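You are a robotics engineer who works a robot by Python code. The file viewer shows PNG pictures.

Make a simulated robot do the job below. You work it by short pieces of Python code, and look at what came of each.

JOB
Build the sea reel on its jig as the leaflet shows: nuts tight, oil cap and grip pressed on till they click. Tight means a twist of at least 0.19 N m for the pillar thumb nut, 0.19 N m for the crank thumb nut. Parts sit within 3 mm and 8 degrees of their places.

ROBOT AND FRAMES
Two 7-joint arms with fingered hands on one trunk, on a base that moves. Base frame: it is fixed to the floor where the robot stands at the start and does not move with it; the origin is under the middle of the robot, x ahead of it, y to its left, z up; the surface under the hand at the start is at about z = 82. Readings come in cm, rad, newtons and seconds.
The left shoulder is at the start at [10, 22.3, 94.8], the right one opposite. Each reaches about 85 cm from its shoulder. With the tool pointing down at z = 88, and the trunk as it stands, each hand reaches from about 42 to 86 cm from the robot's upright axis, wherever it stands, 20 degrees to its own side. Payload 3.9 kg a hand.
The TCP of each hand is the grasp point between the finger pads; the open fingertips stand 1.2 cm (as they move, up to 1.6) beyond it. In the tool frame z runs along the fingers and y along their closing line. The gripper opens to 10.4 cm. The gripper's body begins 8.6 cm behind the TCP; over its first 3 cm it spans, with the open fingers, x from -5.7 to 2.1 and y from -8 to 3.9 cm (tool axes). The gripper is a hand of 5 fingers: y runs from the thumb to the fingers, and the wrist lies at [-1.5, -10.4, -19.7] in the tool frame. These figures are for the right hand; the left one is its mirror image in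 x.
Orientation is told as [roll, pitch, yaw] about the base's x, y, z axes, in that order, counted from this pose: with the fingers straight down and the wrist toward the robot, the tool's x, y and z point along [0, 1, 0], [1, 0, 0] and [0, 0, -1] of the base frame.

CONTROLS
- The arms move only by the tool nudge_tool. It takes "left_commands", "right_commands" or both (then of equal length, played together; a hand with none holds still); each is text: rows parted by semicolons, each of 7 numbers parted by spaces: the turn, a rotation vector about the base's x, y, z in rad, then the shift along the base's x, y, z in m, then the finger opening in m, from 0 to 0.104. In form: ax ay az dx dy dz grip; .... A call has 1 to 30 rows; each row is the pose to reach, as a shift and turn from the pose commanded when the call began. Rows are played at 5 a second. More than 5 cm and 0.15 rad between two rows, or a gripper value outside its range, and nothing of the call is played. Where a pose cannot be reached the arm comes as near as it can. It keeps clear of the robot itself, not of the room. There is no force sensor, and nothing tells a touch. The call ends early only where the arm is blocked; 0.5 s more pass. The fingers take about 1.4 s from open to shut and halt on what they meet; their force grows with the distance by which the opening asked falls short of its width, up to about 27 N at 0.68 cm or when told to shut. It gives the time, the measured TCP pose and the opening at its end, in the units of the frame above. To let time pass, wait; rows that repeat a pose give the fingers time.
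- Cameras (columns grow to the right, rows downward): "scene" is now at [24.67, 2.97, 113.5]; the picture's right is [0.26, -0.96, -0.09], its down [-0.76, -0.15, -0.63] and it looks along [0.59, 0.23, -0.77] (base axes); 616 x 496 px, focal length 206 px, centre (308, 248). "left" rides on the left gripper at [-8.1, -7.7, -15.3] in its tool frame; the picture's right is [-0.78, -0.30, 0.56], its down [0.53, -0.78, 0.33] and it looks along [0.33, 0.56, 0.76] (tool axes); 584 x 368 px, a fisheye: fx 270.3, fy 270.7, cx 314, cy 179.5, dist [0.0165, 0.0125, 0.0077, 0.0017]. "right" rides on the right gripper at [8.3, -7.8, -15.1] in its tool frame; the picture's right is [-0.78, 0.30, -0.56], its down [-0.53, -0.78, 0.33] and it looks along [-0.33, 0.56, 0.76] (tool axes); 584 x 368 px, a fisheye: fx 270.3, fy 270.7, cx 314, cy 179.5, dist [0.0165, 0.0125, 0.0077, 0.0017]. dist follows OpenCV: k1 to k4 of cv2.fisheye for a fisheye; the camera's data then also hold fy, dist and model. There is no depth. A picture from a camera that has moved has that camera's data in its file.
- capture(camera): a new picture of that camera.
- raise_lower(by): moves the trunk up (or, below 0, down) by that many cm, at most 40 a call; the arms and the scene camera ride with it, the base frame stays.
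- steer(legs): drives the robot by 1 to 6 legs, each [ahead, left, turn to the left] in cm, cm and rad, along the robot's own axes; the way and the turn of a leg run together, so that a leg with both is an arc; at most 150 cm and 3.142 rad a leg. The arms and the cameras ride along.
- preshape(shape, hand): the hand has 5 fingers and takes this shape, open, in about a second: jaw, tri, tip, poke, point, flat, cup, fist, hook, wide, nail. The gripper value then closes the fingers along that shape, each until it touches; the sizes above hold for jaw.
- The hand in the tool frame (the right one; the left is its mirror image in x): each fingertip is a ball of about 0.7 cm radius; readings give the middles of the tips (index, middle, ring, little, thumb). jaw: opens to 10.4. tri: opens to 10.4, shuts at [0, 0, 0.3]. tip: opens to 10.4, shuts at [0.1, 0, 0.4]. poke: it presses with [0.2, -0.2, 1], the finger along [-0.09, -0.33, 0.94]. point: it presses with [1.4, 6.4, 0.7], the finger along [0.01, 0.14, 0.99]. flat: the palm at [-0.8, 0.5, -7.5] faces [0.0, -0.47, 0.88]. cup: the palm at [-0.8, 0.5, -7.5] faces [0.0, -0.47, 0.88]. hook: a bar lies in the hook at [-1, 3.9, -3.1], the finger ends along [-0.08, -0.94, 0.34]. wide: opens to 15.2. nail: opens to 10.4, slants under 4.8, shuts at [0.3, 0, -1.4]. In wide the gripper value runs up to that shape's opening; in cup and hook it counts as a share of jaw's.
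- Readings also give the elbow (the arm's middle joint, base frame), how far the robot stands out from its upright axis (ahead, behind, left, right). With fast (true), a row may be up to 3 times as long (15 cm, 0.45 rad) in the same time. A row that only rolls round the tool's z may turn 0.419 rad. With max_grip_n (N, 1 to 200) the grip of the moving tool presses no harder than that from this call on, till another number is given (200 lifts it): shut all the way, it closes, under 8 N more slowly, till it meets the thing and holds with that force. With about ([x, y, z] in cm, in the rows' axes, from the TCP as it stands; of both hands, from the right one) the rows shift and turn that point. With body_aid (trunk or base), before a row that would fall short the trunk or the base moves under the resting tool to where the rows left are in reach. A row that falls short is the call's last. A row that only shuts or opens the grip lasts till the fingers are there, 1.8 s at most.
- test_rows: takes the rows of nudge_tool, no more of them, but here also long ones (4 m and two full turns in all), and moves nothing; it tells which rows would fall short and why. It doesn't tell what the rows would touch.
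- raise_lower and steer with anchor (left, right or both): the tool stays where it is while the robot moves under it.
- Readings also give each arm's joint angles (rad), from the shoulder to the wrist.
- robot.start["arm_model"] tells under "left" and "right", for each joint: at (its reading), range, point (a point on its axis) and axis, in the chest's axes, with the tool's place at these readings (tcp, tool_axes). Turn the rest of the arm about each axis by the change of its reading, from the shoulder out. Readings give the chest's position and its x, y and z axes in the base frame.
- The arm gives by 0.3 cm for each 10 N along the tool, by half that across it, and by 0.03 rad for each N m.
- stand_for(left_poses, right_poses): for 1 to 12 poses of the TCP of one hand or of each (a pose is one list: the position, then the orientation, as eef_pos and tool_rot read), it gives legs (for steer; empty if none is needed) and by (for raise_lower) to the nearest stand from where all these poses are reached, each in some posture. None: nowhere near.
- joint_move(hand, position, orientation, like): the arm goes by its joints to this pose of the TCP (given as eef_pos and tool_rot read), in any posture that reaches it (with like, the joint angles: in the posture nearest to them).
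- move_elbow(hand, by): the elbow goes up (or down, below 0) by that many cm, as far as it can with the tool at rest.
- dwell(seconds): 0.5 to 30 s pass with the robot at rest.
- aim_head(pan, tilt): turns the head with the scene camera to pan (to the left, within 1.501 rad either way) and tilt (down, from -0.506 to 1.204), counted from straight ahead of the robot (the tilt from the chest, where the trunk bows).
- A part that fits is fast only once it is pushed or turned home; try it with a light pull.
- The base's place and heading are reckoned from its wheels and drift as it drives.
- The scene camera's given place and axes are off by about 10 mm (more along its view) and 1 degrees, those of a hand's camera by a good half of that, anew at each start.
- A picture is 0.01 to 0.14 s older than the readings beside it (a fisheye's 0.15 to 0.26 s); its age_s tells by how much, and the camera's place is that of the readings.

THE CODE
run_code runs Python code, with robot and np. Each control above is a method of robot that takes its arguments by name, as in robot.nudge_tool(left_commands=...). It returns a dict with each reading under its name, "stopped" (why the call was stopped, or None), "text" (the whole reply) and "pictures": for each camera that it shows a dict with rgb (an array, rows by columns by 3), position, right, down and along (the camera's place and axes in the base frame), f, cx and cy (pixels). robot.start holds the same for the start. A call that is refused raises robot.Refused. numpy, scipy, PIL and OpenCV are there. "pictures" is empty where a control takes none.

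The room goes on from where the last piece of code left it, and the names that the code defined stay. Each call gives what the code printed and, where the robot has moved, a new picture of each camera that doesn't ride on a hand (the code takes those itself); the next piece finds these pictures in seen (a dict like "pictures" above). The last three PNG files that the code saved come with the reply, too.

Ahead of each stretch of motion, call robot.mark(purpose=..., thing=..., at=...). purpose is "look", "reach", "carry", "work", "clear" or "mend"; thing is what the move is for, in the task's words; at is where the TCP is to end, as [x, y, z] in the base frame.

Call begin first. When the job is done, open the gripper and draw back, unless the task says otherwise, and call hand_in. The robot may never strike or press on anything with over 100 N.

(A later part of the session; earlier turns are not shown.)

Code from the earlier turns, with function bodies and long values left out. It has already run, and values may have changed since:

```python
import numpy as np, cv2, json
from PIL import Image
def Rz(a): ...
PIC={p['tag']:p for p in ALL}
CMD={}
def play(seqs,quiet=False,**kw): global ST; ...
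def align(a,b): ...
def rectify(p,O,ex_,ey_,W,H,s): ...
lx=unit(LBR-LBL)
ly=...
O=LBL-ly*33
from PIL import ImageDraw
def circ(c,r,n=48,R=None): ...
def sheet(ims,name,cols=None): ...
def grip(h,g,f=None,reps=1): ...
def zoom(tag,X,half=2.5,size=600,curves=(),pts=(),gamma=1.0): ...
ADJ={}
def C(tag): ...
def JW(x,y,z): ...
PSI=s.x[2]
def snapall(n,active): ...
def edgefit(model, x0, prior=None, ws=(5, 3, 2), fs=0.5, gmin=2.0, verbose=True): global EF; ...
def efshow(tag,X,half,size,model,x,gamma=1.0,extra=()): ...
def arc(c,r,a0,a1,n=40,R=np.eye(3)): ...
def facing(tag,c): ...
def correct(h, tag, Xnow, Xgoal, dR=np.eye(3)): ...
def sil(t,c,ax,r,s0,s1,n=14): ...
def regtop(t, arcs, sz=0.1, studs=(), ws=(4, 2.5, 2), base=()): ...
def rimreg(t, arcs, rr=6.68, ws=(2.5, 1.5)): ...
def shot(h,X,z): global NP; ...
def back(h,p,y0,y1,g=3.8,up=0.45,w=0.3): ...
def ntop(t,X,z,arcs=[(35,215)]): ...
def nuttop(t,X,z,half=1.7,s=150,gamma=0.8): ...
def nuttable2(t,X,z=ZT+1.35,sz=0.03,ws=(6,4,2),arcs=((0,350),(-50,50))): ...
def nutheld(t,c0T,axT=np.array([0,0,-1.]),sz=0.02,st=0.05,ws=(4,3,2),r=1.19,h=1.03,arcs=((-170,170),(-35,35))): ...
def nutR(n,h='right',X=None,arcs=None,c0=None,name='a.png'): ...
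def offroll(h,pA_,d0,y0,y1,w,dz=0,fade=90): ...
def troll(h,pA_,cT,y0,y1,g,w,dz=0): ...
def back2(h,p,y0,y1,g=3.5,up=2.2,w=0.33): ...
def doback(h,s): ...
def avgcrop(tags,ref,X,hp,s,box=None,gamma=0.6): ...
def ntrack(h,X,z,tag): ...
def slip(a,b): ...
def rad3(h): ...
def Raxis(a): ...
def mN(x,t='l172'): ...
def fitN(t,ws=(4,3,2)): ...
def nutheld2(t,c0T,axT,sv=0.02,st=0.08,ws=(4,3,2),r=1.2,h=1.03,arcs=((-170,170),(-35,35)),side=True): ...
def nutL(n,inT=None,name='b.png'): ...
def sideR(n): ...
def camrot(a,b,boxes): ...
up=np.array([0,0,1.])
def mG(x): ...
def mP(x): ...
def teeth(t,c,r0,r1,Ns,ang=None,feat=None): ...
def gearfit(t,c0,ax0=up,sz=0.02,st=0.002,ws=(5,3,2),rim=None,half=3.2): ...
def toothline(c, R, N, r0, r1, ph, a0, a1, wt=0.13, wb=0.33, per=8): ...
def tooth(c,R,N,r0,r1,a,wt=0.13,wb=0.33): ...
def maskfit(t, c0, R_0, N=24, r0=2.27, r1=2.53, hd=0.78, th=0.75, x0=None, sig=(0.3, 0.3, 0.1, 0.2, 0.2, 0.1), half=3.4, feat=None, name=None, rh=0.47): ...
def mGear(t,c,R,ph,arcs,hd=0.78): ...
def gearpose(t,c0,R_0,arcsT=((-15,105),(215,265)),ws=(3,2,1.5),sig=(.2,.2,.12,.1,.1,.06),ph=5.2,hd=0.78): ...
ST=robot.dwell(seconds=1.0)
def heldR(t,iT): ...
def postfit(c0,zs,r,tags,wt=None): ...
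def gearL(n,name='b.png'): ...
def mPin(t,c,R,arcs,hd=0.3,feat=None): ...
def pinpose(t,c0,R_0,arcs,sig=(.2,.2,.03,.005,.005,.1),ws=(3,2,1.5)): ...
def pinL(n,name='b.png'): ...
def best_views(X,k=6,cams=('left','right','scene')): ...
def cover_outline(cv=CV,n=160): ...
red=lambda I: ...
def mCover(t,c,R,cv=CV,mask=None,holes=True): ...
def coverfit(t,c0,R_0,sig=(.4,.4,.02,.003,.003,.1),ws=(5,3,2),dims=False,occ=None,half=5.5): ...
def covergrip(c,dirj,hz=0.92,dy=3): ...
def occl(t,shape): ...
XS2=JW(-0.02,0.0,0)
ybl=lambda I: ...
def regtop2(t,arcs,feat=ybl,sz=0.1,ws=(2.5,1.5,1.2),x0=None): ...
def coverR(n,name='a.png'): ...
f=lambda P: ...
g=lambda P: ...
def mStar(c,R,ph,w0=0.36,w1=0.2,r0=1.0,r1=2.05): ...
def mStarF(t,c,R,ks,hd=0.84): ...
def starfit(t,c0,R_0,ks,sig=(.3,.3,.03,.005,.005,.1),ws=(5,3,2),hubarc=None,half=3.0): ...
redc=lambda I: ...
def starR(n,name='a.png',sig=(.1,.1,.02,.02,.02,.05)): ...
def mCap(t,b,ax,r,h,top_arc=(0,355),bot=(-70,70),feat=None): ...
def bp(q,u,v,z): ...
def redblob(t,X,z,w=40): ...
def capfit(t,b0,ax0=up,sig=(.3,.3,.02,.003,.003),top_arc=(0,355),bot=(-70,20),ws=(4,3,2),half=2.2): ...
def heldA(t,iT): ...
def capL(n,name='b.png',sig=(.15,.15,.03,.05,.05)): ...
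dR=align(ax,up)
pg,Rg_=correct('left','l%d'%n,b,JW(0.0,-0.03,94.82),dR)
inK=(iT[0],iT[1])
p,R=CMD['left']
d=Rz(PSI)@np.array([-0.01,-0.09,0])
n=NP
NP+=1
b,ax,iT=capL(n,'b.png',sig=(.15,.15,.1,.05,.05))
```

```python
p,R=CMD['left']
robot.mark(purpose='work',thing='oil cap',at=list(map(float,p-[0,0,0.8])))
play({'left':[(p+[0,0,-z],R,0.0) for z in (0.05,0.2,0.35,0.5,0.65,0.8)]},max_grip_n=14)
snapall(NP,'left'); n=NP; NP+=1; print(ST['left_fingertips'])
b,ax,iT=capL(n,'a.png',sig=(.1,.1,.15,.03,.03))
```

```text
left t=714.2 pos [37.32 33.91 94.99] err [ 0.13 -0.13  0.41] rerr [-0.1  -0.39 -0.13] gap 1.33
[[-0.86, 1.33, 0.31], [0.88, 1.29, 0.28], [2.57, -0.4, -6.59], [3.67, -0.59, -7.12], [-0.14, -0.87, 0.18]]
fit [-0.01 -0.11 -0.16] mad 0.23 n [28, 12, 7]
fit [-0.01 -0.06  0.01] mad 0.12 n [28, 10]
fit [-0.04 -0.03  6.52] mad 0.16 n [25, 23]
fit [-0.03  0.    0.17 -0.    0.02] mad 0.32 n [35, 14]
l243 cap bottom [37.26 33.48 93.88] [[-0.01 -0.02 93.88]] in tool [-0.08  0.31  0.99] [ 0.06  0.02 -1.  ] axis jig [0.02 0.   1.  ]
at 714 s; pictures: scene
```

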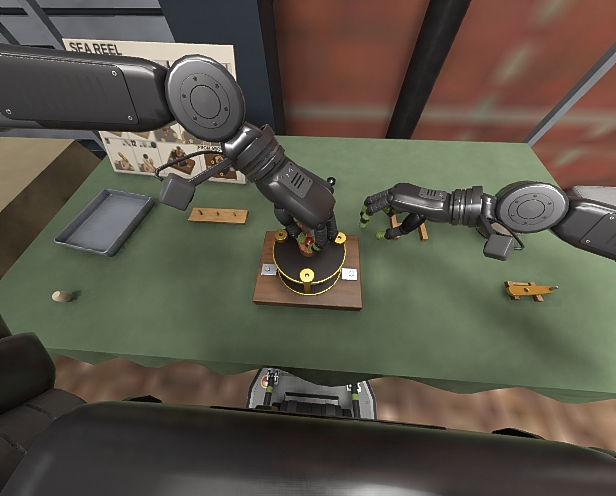

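View /workdir/runs/start0/a.png

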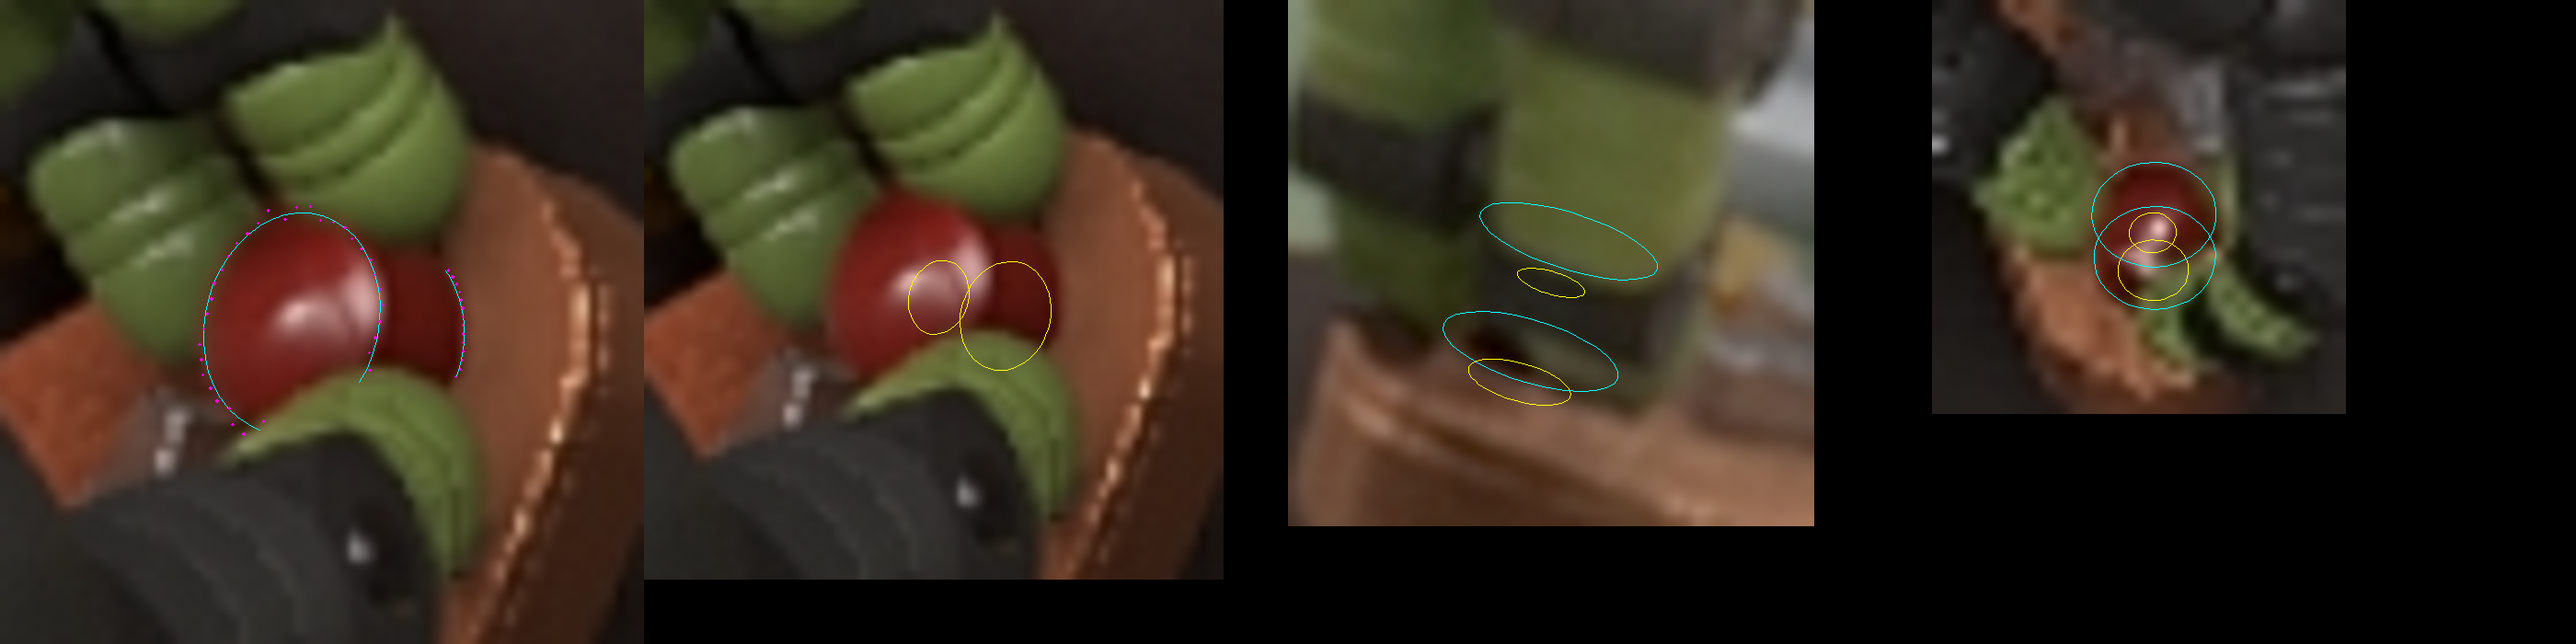

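```python
p,R=CMD['left']
play({'left':[(p+[0,0,0.42],R,0.0)]},max_grip_n=14,quiet=True)
play({'left':[(p+[0,0,0.45],R,2.3)]},quiet=True)
play({'left':[(p+[0,0,z],R,2.3) for z in (1.2,2.2)]})
snapall(NP,'left'); n=NP; NP+=1
tl,tr,ts='l%d'%n,'r%d'%n,'s%d'%n
def capheight(n,name='b.png'):
    tl,tr='l%d'%n,'r%d'%n
    regtop2(tl,[(88,160),(198,232),(32,50)],feat=redc,ws=(4,2.5,1.5)); regtop(tr,[(-160,-90),(-50,-25)])
    ims=[]
    for t in (tl,tr):
        if t==tl: m=lambda x:mCap(t,XS2+[x[0],x[1],93.57+x[2]],up,0.79,1.03,(-20,270),(-30,55))
        else:
            a=facing(t,XS2); m=lambda x:[(t,arc(XS2+[x[0],x[1],93.57+x[2]],0.79,a-65,a+65,14),None,0)]+[(t,L,None,0) for L in sil(t,XS2+[x[0],x[1],0],up,0.79,93.8+x[2],94.45+x[2],6)]
        x=edgefit(m,[0,0,0.15],prior=lambda x:[x[0]/.03,x[1]/.03,(x[2]-.15)/.5],ws=(3,2,1.5),gmin=1)
        print(t,'cap bottom z %.2f'%(93.57+x[2])); ims.append(efshow(t,XS2+[0,0,94.2],2.2,750,m,x,gamma=0.75,extra=[(circ(XS2+[0,0,93.57],0.79),'yellow'),(circ(XS2+[0,0,94.6+x[2]],0.79),'white')]))
    ims.append(zoom(tr,XS2+[0,0,94.2],2.2,750,gamma=0.75))
    sheet(ims,name)
capheight(n)
```

```text
left t=717.1 pos [37.24 33.91 96.74] err [ 0.05 -0.13 -0.04] rerr [ 0.03 -0.3  -0.19] gap 2.35
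fit [ 0.04 -0.1  -0.37] mad 0.21 n [28, 12, 7]
fit [-0.02 -0.06  0.02] mad 0.09 n [28, 10]
fit [-0.01 -0.01  0.39] mad 0.27 n [33, 14]
l244 cap bottom z 93.96
fit [0.01 0.   0.35] mad 0.44 n [14, 6, 6]
r244 cap bottom z 93.92
at 717 s; pictures: scene
```

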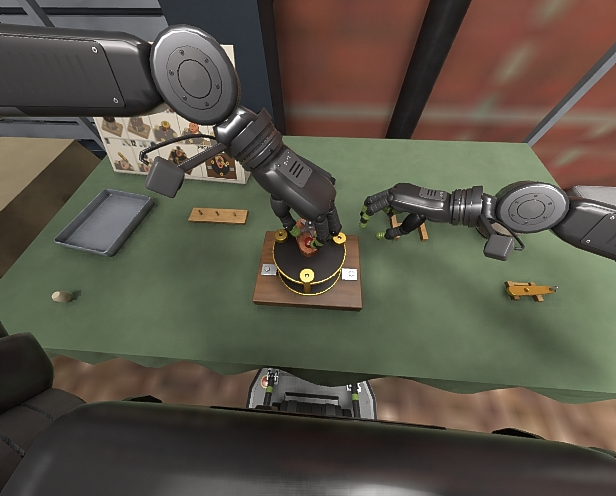

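View /workdir/runs/start0/b.png

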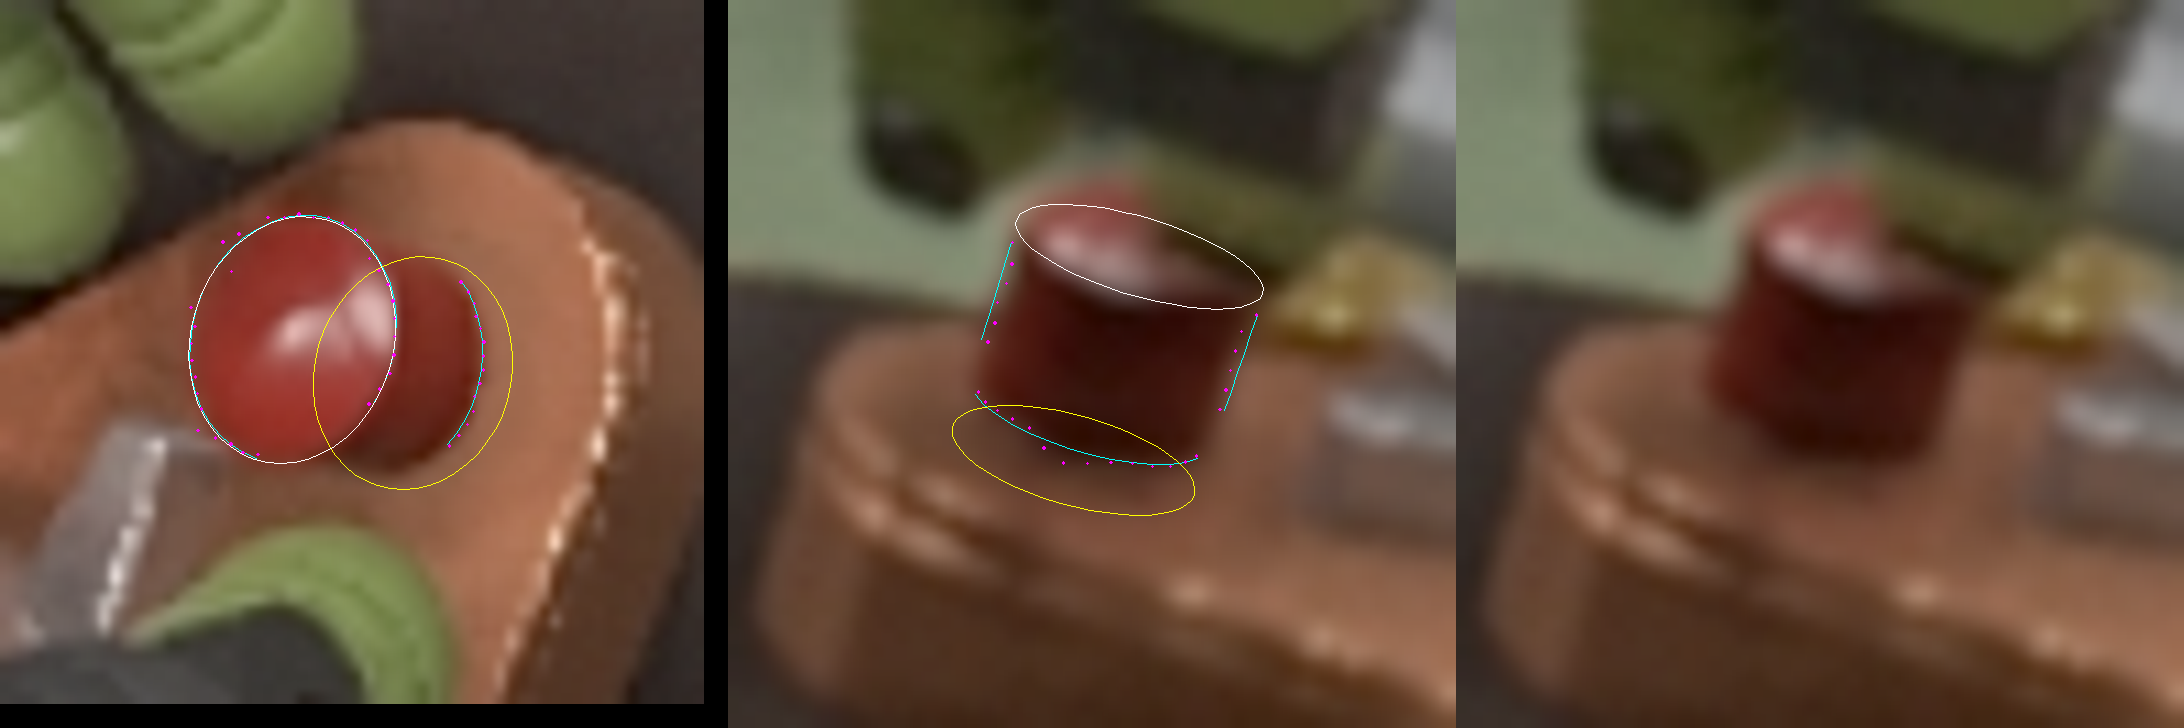

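```python
p,R=CMD['left']
robot.mark(purpose='work',thing='oil cap',at=[float(p[0]),float(p[1]),95.6])
play({'left':[(p+[0,0,0.15],R,1.0),(p+[0,0,0.15],R,0.0),(p+[0,0,0.1],R,0.0)]},max_grip_n=14); print(ST['left_fingertips'])
play({'left':[(np.r_[p[:2],z],R,0.0) for z in (96.35,96.05,95.85,95.65,95.45,95.3)]},max_grip_n=14); print(ST['left_fingertips'])
snapall(NP,'left'); n=NP; NP+=1
tl,tr='l%d'%n,'r%d'%n
regtop2(tl,[(88,160),(198,232),(32,50)],feat=redc,ws=(4,2.5,1.5)); regtop(tr,[(-160,-90),(-50,-25)])
cv=[(circ(XS2+[0,0,93.57],0.79),'yellow'),(circ(XS2+[0,0,93.92],0.79),'cyan')]
sheet([zoom(tl,XS2+[0,0,94.6],2.5,700,curves=cv),zoom(tr,XS2+[0,0,94.4],2.5,750,curves=cv,gamma=0.75)],'a.png')
```

```text
left t=718.8 pos [37.31 34.03 96.8 ] err [ 0.12 -0.01 -0.08] rerr [ 0.01 -0.12 -0.19] gap 0.01
[[-0.77, 0.3, 0.33], [0.91, 0.34, 0.28], [2.47, -0.77, -5.82], [3.61, -0.84, -6.41], [0.02, -0.35, 0.18]]
left t=720.2 pos [37.2  33.81 96.33] err [ 0.01 -0.23  1.03] rerr [-0.42 -0.21 -0.02] gap 0.01
[[-0.79, 0.15, 0.31], [0.87, 0.28, 0.15], [2.47, -0.48, -6.6], [3.62, -0.49, -7.1], [0.11, -0.34, 0.14]]
fit [-0.06 -0.07 -0.12] mad 0.15 n [28, 12, 7]
fit [ 0.01 -0.07 -0.02] mad 0.09 n [28, 10]
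at 720 s; pictures: scene, a.png
```

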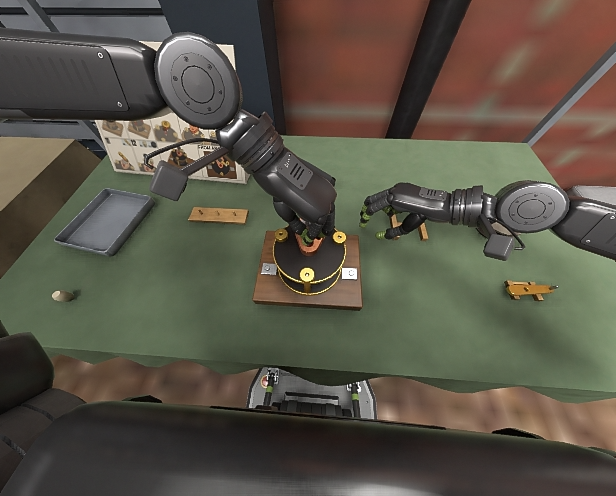

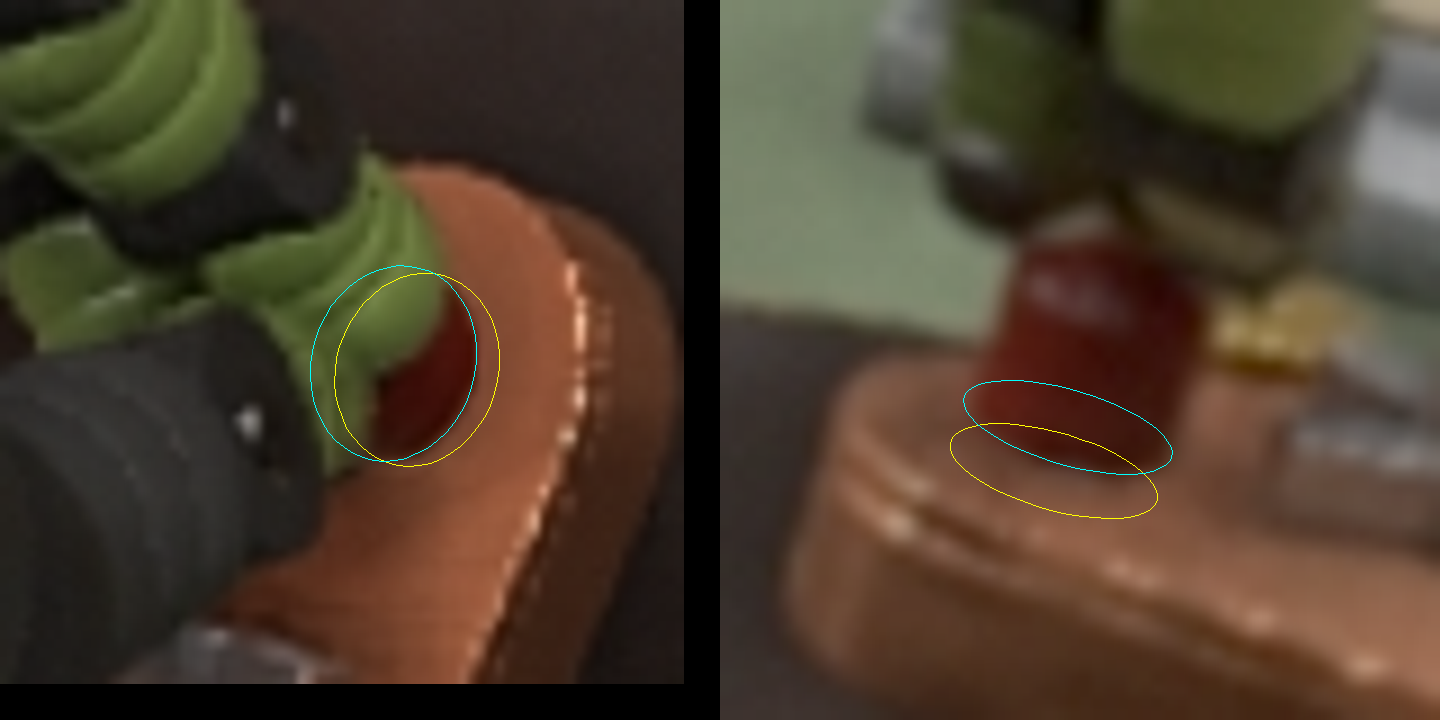

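```python
p,R=CMD['left']
play({'left':[(np.r_[p[:2],z],R,0.0) for z in (96.0,96.6)]+[(np.r_[p[:2],96.7],R,2.3)]},max_grip_n=14,quiet=True)
pq=p+Rz(PSI+np.radians(-110))@[0.15,0,0]
play({'left':[(np.r_[pq[:2],z],R,2.3) for z in (96.1,95.4,95.1)]},max_grip_n=5)
grip('left',0.0,5,3)
snapall(NP,'left'); n1=NP; NP+=1
play({'left':[(np.r_[pq[:2],z],R,0.0) for z in (95.25,95.4,95.55)]},max_grip_n=5); print(ST['left_fingertips'])
snapall(NP,'left'); n=NP; NP+=1
ims=[]
for k in (n1,n):
    tl,tr='l%d'%k,'r%d'%k
    regtop2(tl,[(88,160),(198,232),(32,50)],feat=redc,ws=(4,2.5,1.5)); regtop(tr,[(-160,-90),(-50,-25)])
    print('hand z',PIC[tl]['tool'][0][2]+ADJ[tl][2])
    ims+=[zoom(tl,XS2+[0,0,94.6],2.2,550,curves=cv),zoom(tr,XS2+[0,0,94.4],2.2,550,curves=cv,gamma=0.7)]
sheet(ims,'b.png')
```

```text
left t=722.3 pos [37.2  33.91 95.07] err [ 0.03  0.01 -0.03] rerr [-0.06 -0.16 -0.14] gap 2.35
left t=724.3 pos [37.2  33.87 95.05] err [ 0.03 -0.03 -0.05] rerr [-0.06 -0.16 -0.14] gap 0.91
tips [-0.95, 1.13, 0.36] [-0.1, -1.05, 0.35]
left t=725.4 pos [37.24 33.82 95.45] err [ 0.07 -0.08 -0.1 ] rerr [ 0.12 -0.14 -0.08] gap 0.93
[[-0.77, 1.07, 0.44], [0.83, 1.27, 0.39], [2.48, -0.53, -6.25], [3.68, -0.61, -6.88], [0.06, -0.99, 0.29]]
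fit [-0.02 -0.09 -0.14] mad 0.23 n [28, 12, 7]
fit [-0.04 -0.04 -0.  ] mad 0.11 n [28, 10]
hand z 94.94152823625876
fit [-0.03 -0.1  -0.12] mad 0.20 n [28, 12, 7]
fit [-0.03 -0.02 -0.02] mad 0.09 n [28, 10]
hand z 95.32876640036388
at 725 s; pictures: scene
```

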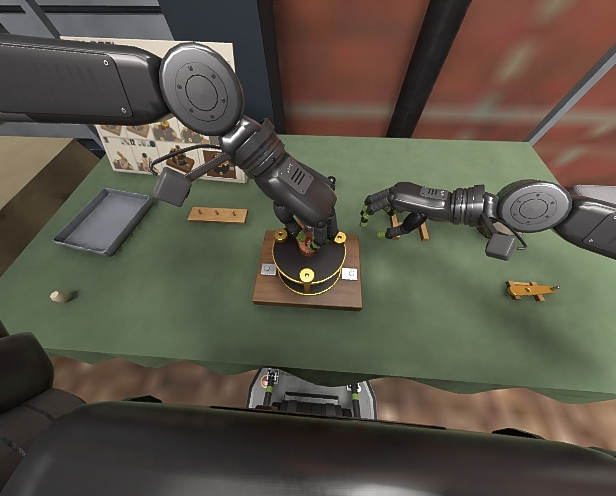

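View /workdir/runs/start0/b.png

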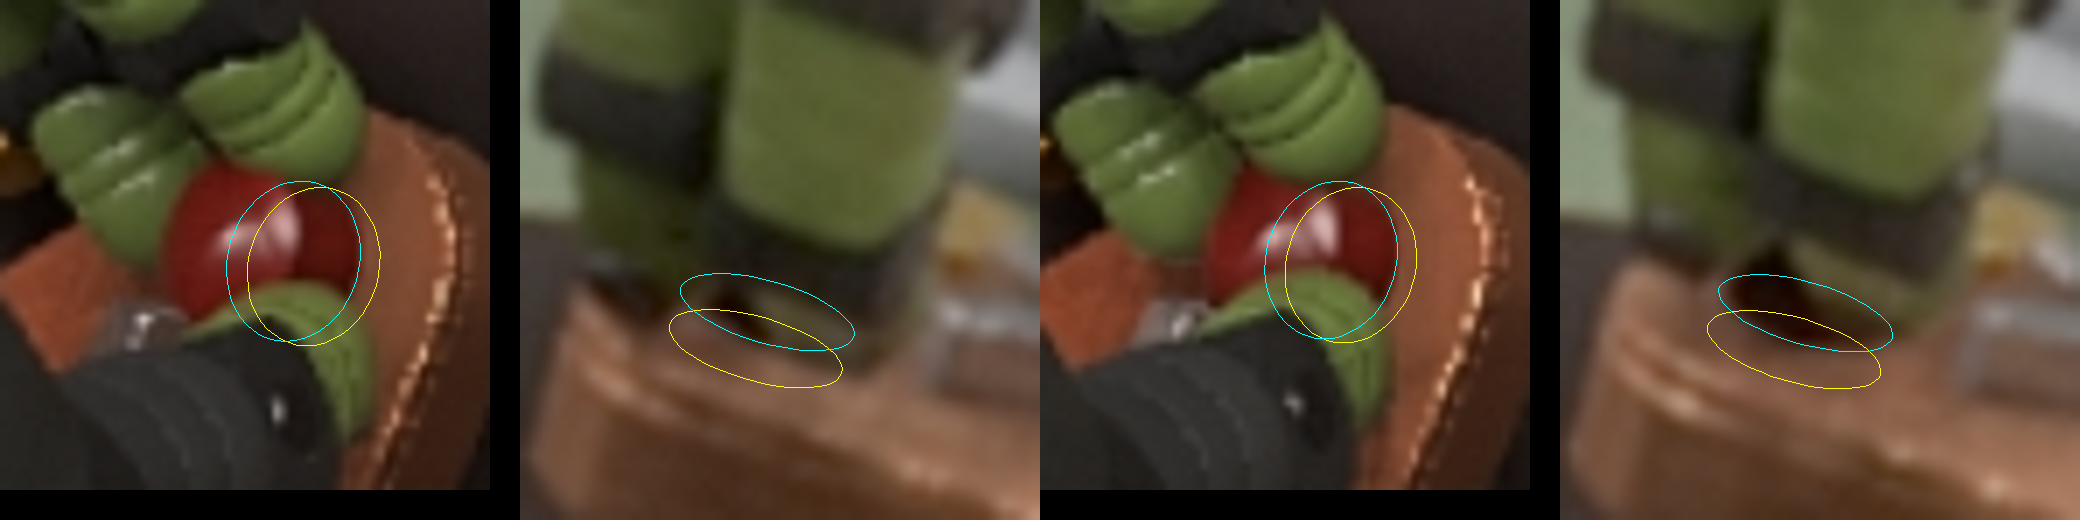

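```python
print(O,lx,ly)
for nm,X in (('p11',O+lx*0+ly*29),('p12',O+lx*10+ly*29),('fin',O+lx*22.3+ly*28),('p10',O+lx*38+ly*21)):
    print(nm,best_views(X,10))
Image.fromarray(rectify(PIC['l2'],O-lx*10+ly*12,lx,ly,56,26,35)).save('a.png')
```

```text
[ 77.46 101.07 107.91] [ 0.05 -1.    0.  ] [-0.6  -0.03 -0.8 ]
p11 [(35.1, 'l2', 51), (44.5, 'l3', 33), (66.5, 'l1', 40), (67.0, 'l24', 29), (77.6, 'l193', 17), (81.9, 'l0', 32), (82.7, 'r31', 9), (82.7, 'r32', 9), (82.7, 'r33', 9), (82.7, 'r34', 9)]
p12 [(30.6, 'l2', 63), (37.0, 'l3', 41), (60.5, 'l24', 33), (61.9, 'l1', 44), (69.2, 'l193', 19), (73.1, 'r30', 10), (73.1, 'r31', 10), (73.1, 'r32', 10), (73.1, 'r33', 10), (73.1, 'r34', 10)]
fin [(20.0, 'l12', 30), (20.0, 'l13', 30), (21.0, 'l8', 35), (21.0, 'l9', 35), (21.5, 'l14', 37), (21.7, 'l11', 37), (22.8, 'l7', 41), (23.0, 'l10', 41), (25.3, 'l238', 28), (26.3, 'l239', 32)]
p10 [(24.0, 'l3', 48), (25.6, 'l5', 19), (25.6, 'l5b', 19), (25.6, 'l6', 19), (27.6, 'l12', 9), (27.6, 'l13', 9), (27.7, 'l8', 13), (27.7, 'l9', 13), (28.0, 'l11', 16), (28.1, 'l14', 15)]
at 725 s; pictures: a.png
```

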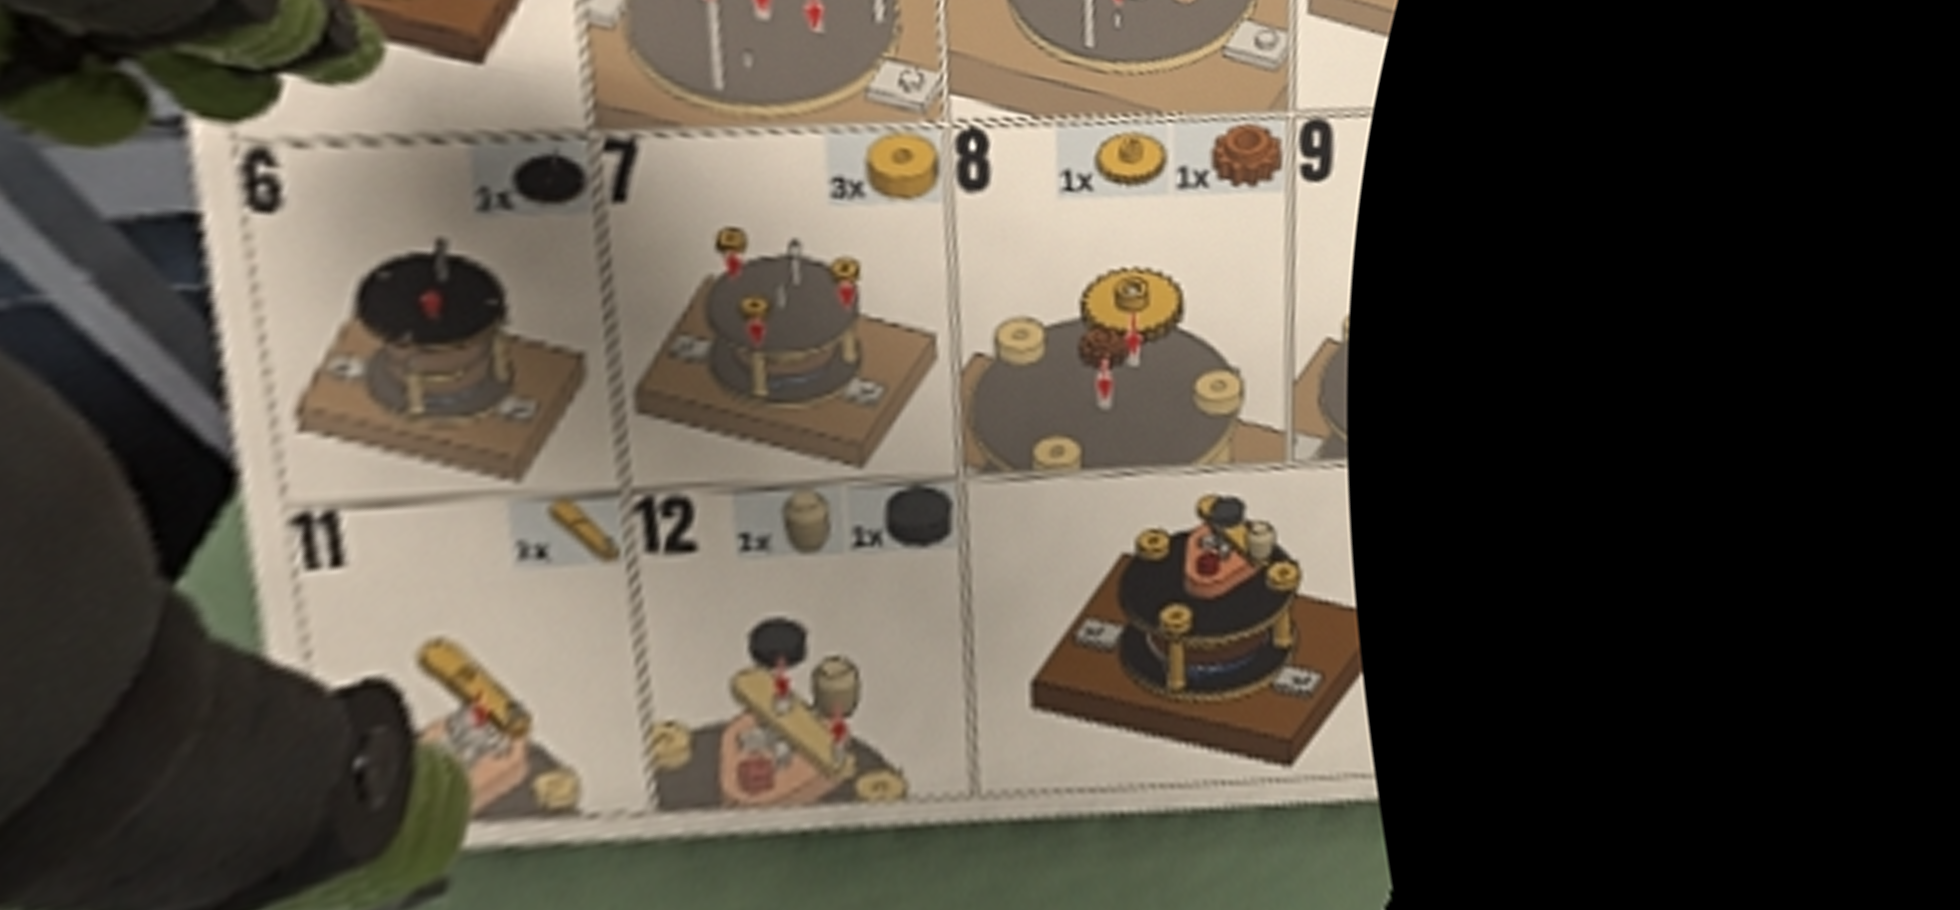

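```python
ims=[Image.fromarray(rectify(PIC[t] if t in('l2','l3') else C(t),O+lx*17+ly*23.5,lx,ly,12,11.5,55)) for t in ('l3','l12','l8','l238')]
sheet(ims,'a.png')
Image.fromarray(rectify(PIC['l2'],O+lx*8+ly*28.5,lx,ly,9,7.5,160)).save('b.png')
```

```text
at 725 s; pictures: b.png
```

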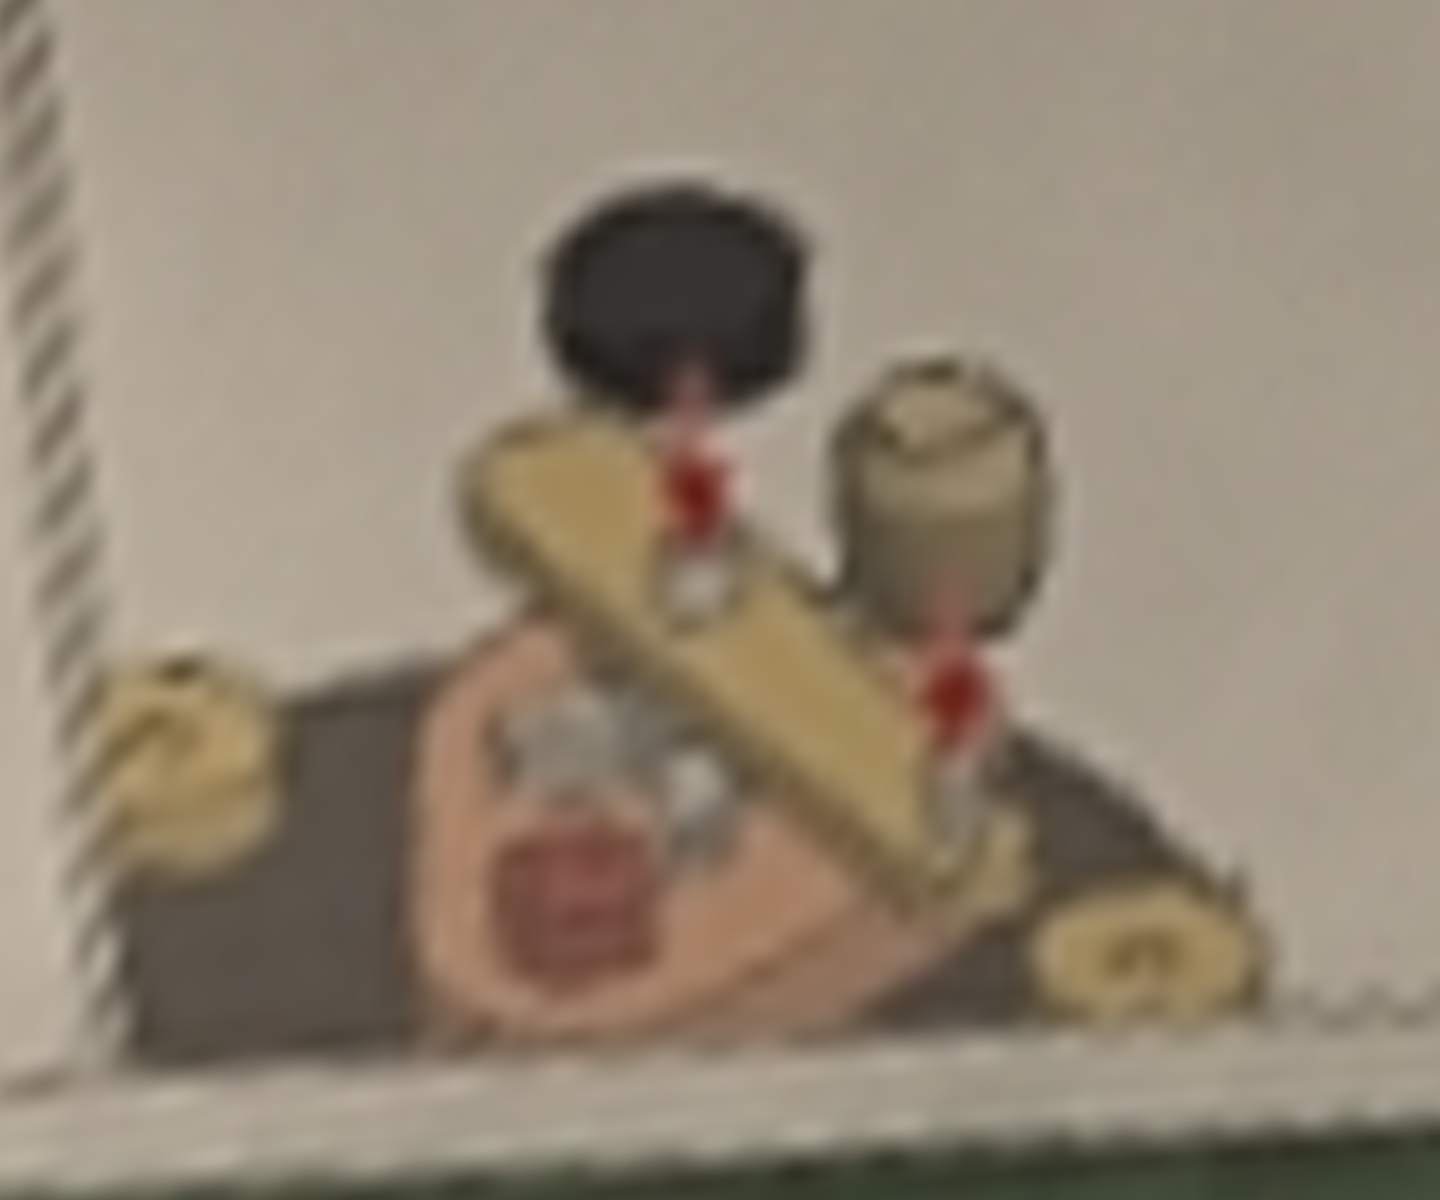

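View /workdir/runs/start0/a.png

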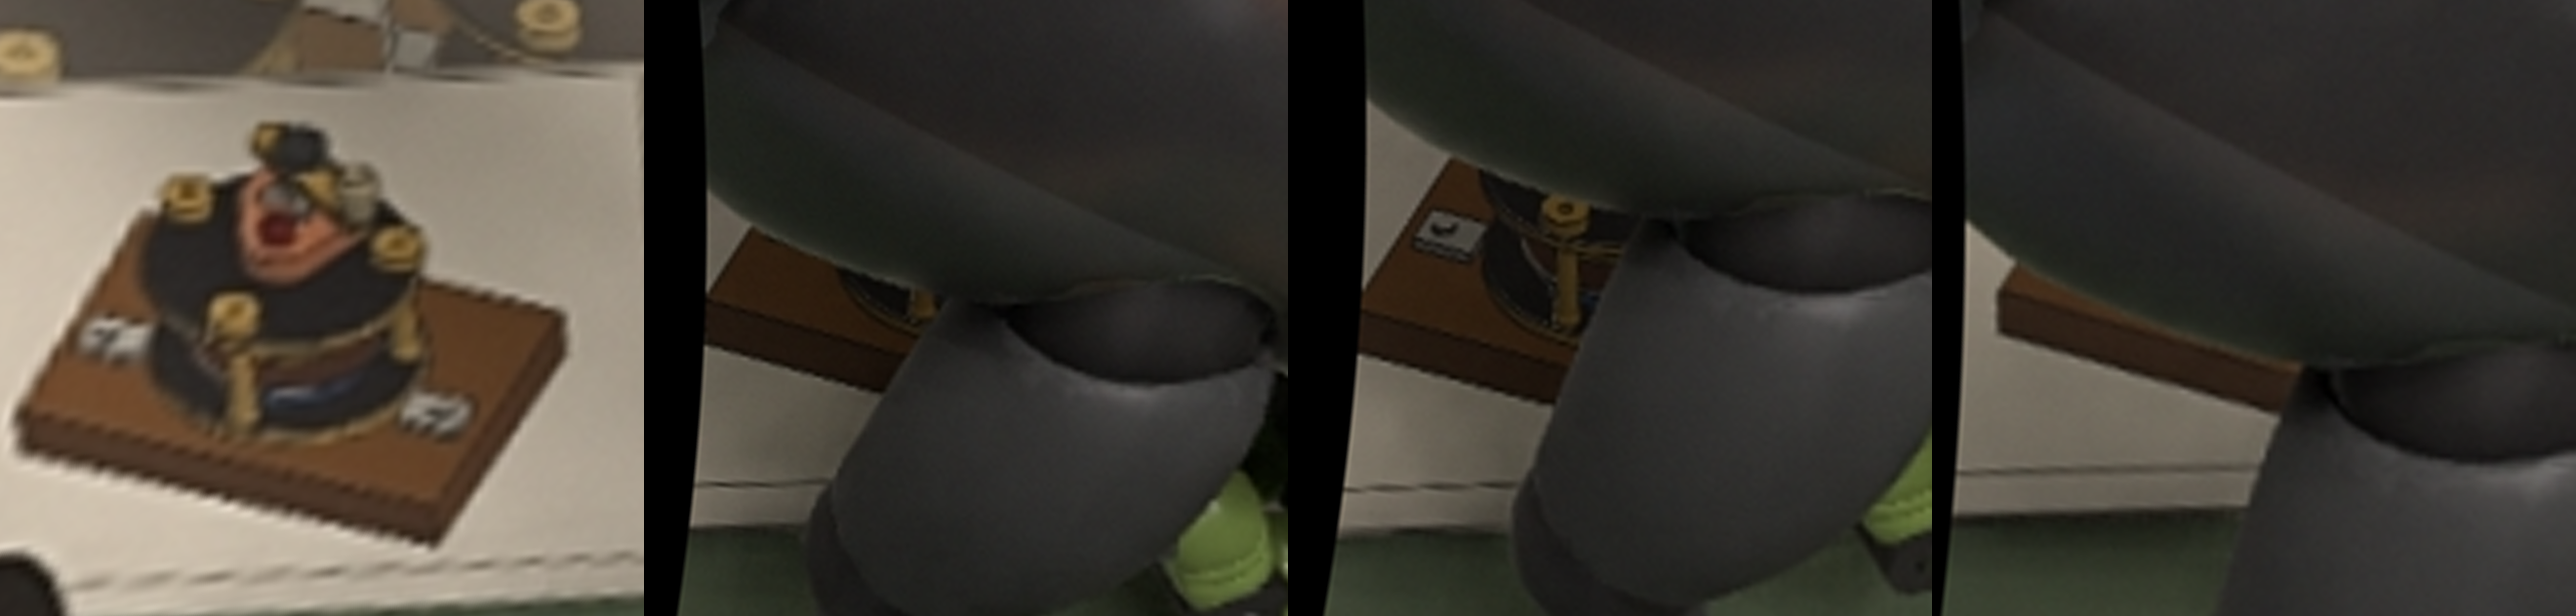

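```python
A3=rectify(PIC['l3'],O+lx*19.5+ly*25.3,lx,ly,6.5,5.5,160); A2=rectify(PIC['l2'],O+lx*21.3+ly*25.5,lx,ly,6.5,5.5,160)
def gridim(A,step=100):
    im=Image.fromarray(A); d=ImageDraw.Draw(im)
    for x in range(0,im.size[0],step): d.line([x,0,x,12],fill='blue'); d.text((x+2,12),str(x),fill='blue')
    for y in range(0,im.size[1],step): d.line([0,y,12,y],fill='blue'); d.text((14,y),str(y),fill='blue')
    return im
sheet([gridim(A3),gridim(A2)],'a.png')
```

```text
at 725 s; pictures: none, as the robot has not moved
```

View /workdir/runs/start0/a.png

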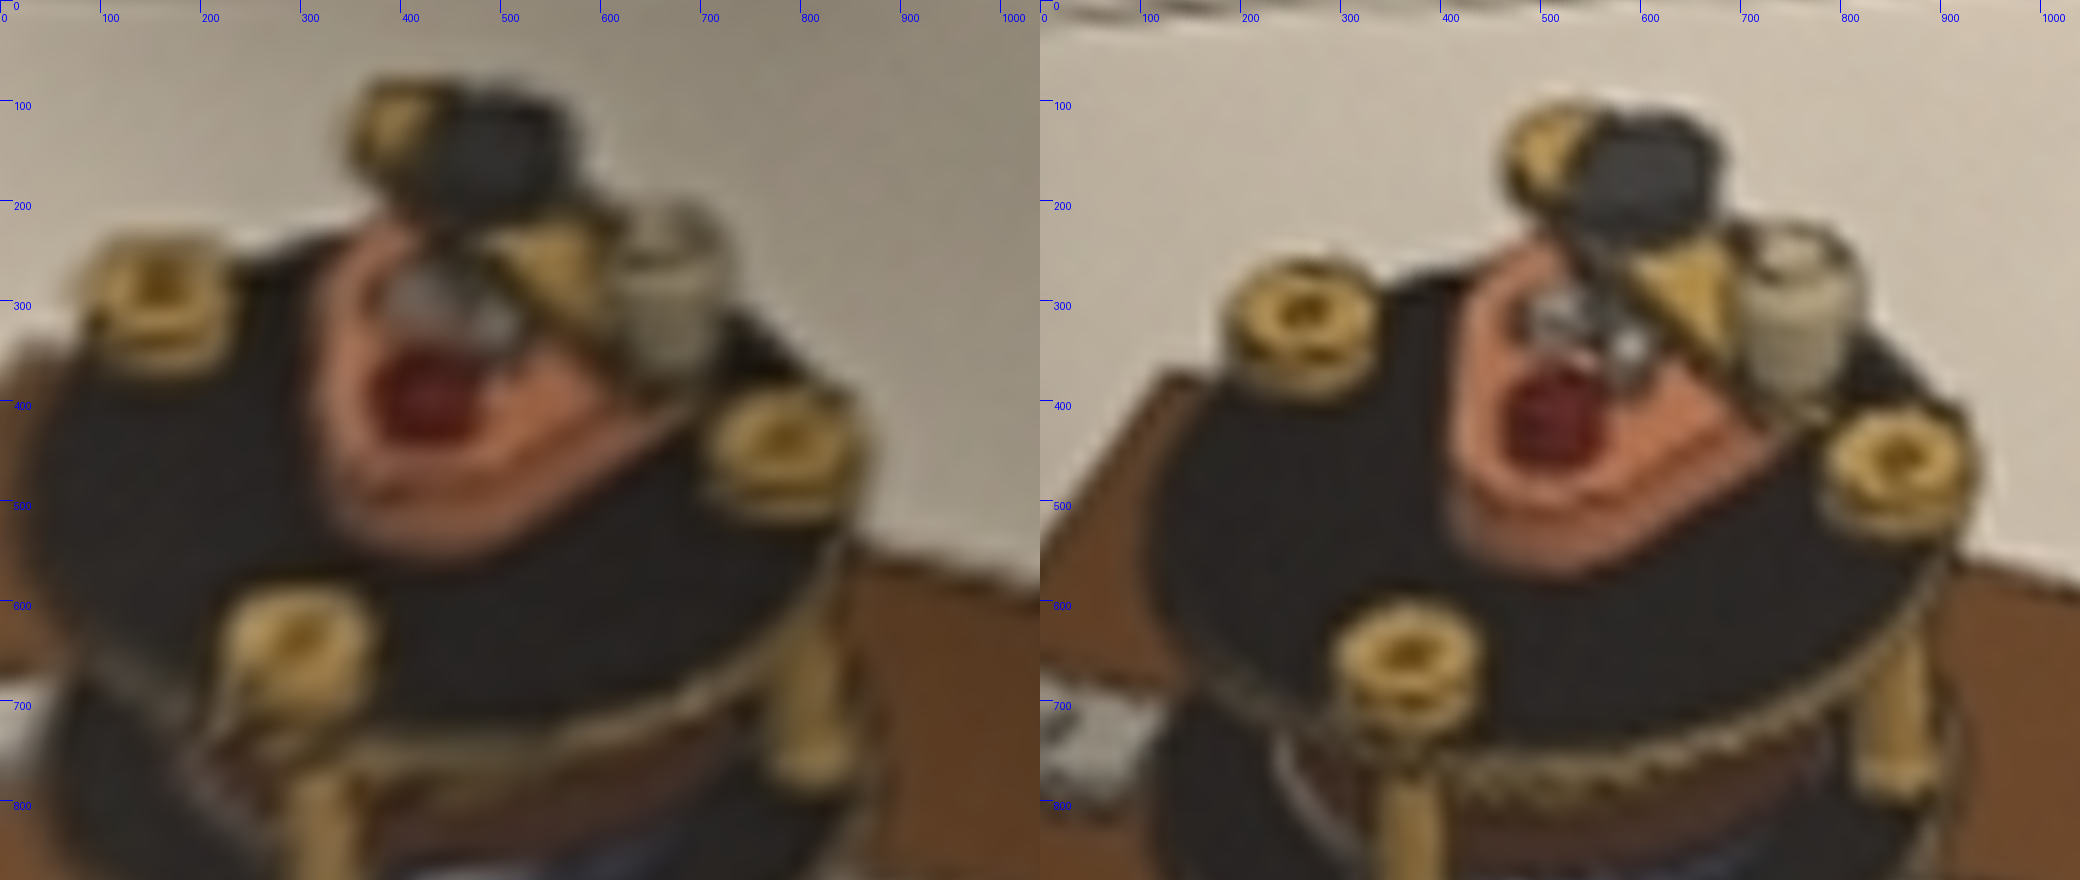

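```python
p,R=CMD['left']; pq2=pq+Rz(PSI+np.radians(-110))@[0.08,0,0]
robot.mark(purpose='work',thing='oil cap',at=[float(pq2[0]),float(pq2[1]),96.0])
play({'left':[(np.r_[pq[:2],95.6],R,2.0),(np.r_[pq2[:2],96.4],R,2.0),(np.r_[pq2[:2],96.85],R,1.2),(np.r_[pq2[:2],96.85],R,0.0),(np.r_[pq2[:2],96.75],R,0.0)]},max_grip_n=22); print(ST['left_fingertips'])
play({'left':[(np.r_[pq2[:2],z],R,0.0) for z in (96.35,96.0,95.7,95.45,95.25,95.1,94.95,94.85)]},max_grip_n=22); print(ST['left_fingertips'])
snapall(NP,'left'); n=NP; NP+=1
tl,tr='l%d'%n,'r%d'%n
regtop2(tl,[(88,160),(198,232),(32,50)],feat=redc,ws=(4,2.5,1.5)); regtop(tr,[(-160,-90),(-50,-25)])
print('hand z',PIC[tl]['tool'][0][2]+ADJ[tl][2])
cv=[(circ(XS2+[0,0,93.62],0.79),'yellow'),(circ(XS2+[0,0,93.92],0.79),'cyan')]
sheet([zoom(tl,XS2+[0,0,94.6],2.5,700,curves=cv),zoom(tr,XS2+[0,0,94.4],2.5,750,curves=cv,gamma=0.75)],'a.png')
```

```text
left t=728.8 pos [37.26 33.81 96.81] err [ 0.11 -0.01  0.06] rerr [-0.05 -0.11 -0.19] gap 0.01
[[-0.97, 0.43, 0.43], [1.01, -0.15, 0.22], [2.47, -0.69, -6.0], [3.63, -0.69, -6.61], [-0.21, 0.15, 0.2]]
left t=730.9 pos [37.23 33.92 96.13] err [0.08 0.1  1.28] rerr [-0.46 -0.44 -0.01] gap 0.01
[[-1.03, 0.58, 0.33], [1.01, -0.15, 0.22], [2.44, -0.53, -6.41], [3.7, -0.62, -6.89], [-0.09, 0.42, -0.14]]
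fit [-0.11 -0.1  -0.07] mad 0.17 n [28, 12, 7]
fit [-0.11  0.02  0.09] mad 0.11 n [28, 10]
hand z 96.0928899853811
at 731 s; pictures: scene, a.png
```

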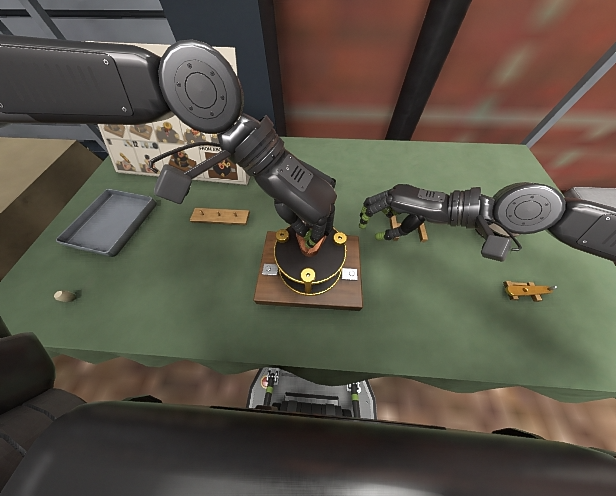

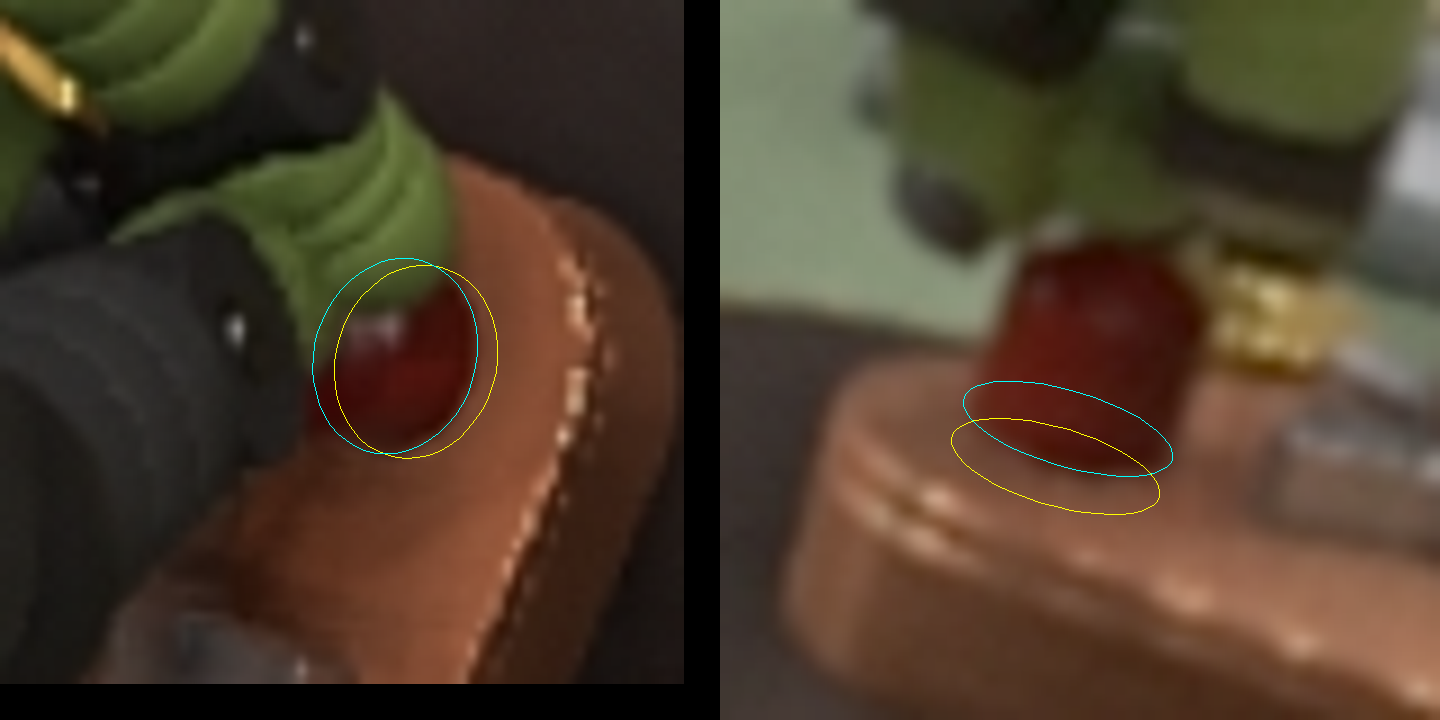

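```python
Rcv=Rz(PSI+np.radians(180.7)); cB=JW(3.45,0.04,0)
ims=[]
for t,X,hf in (('r237',JW(0.5,0,93.8),2.8),('r244',JW(0.5,0,93.8),2.8),('l244',JW(0,0,93.8),2.8)):
    if t=='r237': regtop(t,[(-160,-90),(-50,-25)])
    cv=[(cB+[0,0,93.57]+cover_outline()@Rcv.T,'cyan'),(cB+[0,0,92.11]+cover_outline()@Rcv.T,'yellow'),(circ(XS2+[0,0,93.57],0.46),'cyan')]
    ims.append(zoom(t,X,hf,850,curves=cv,gamma=0.75))
sheet(ims,'a.png')
gridim(rectify(PIC['l3'],O+lx*34+ly*17.8,lx,ly,8,7,150)).save('b.png')
```

```text
fit [ 0.05 -0.1   0.06] mad 0.12 n [28, 10]
at 731 s; pictures: b.png
```

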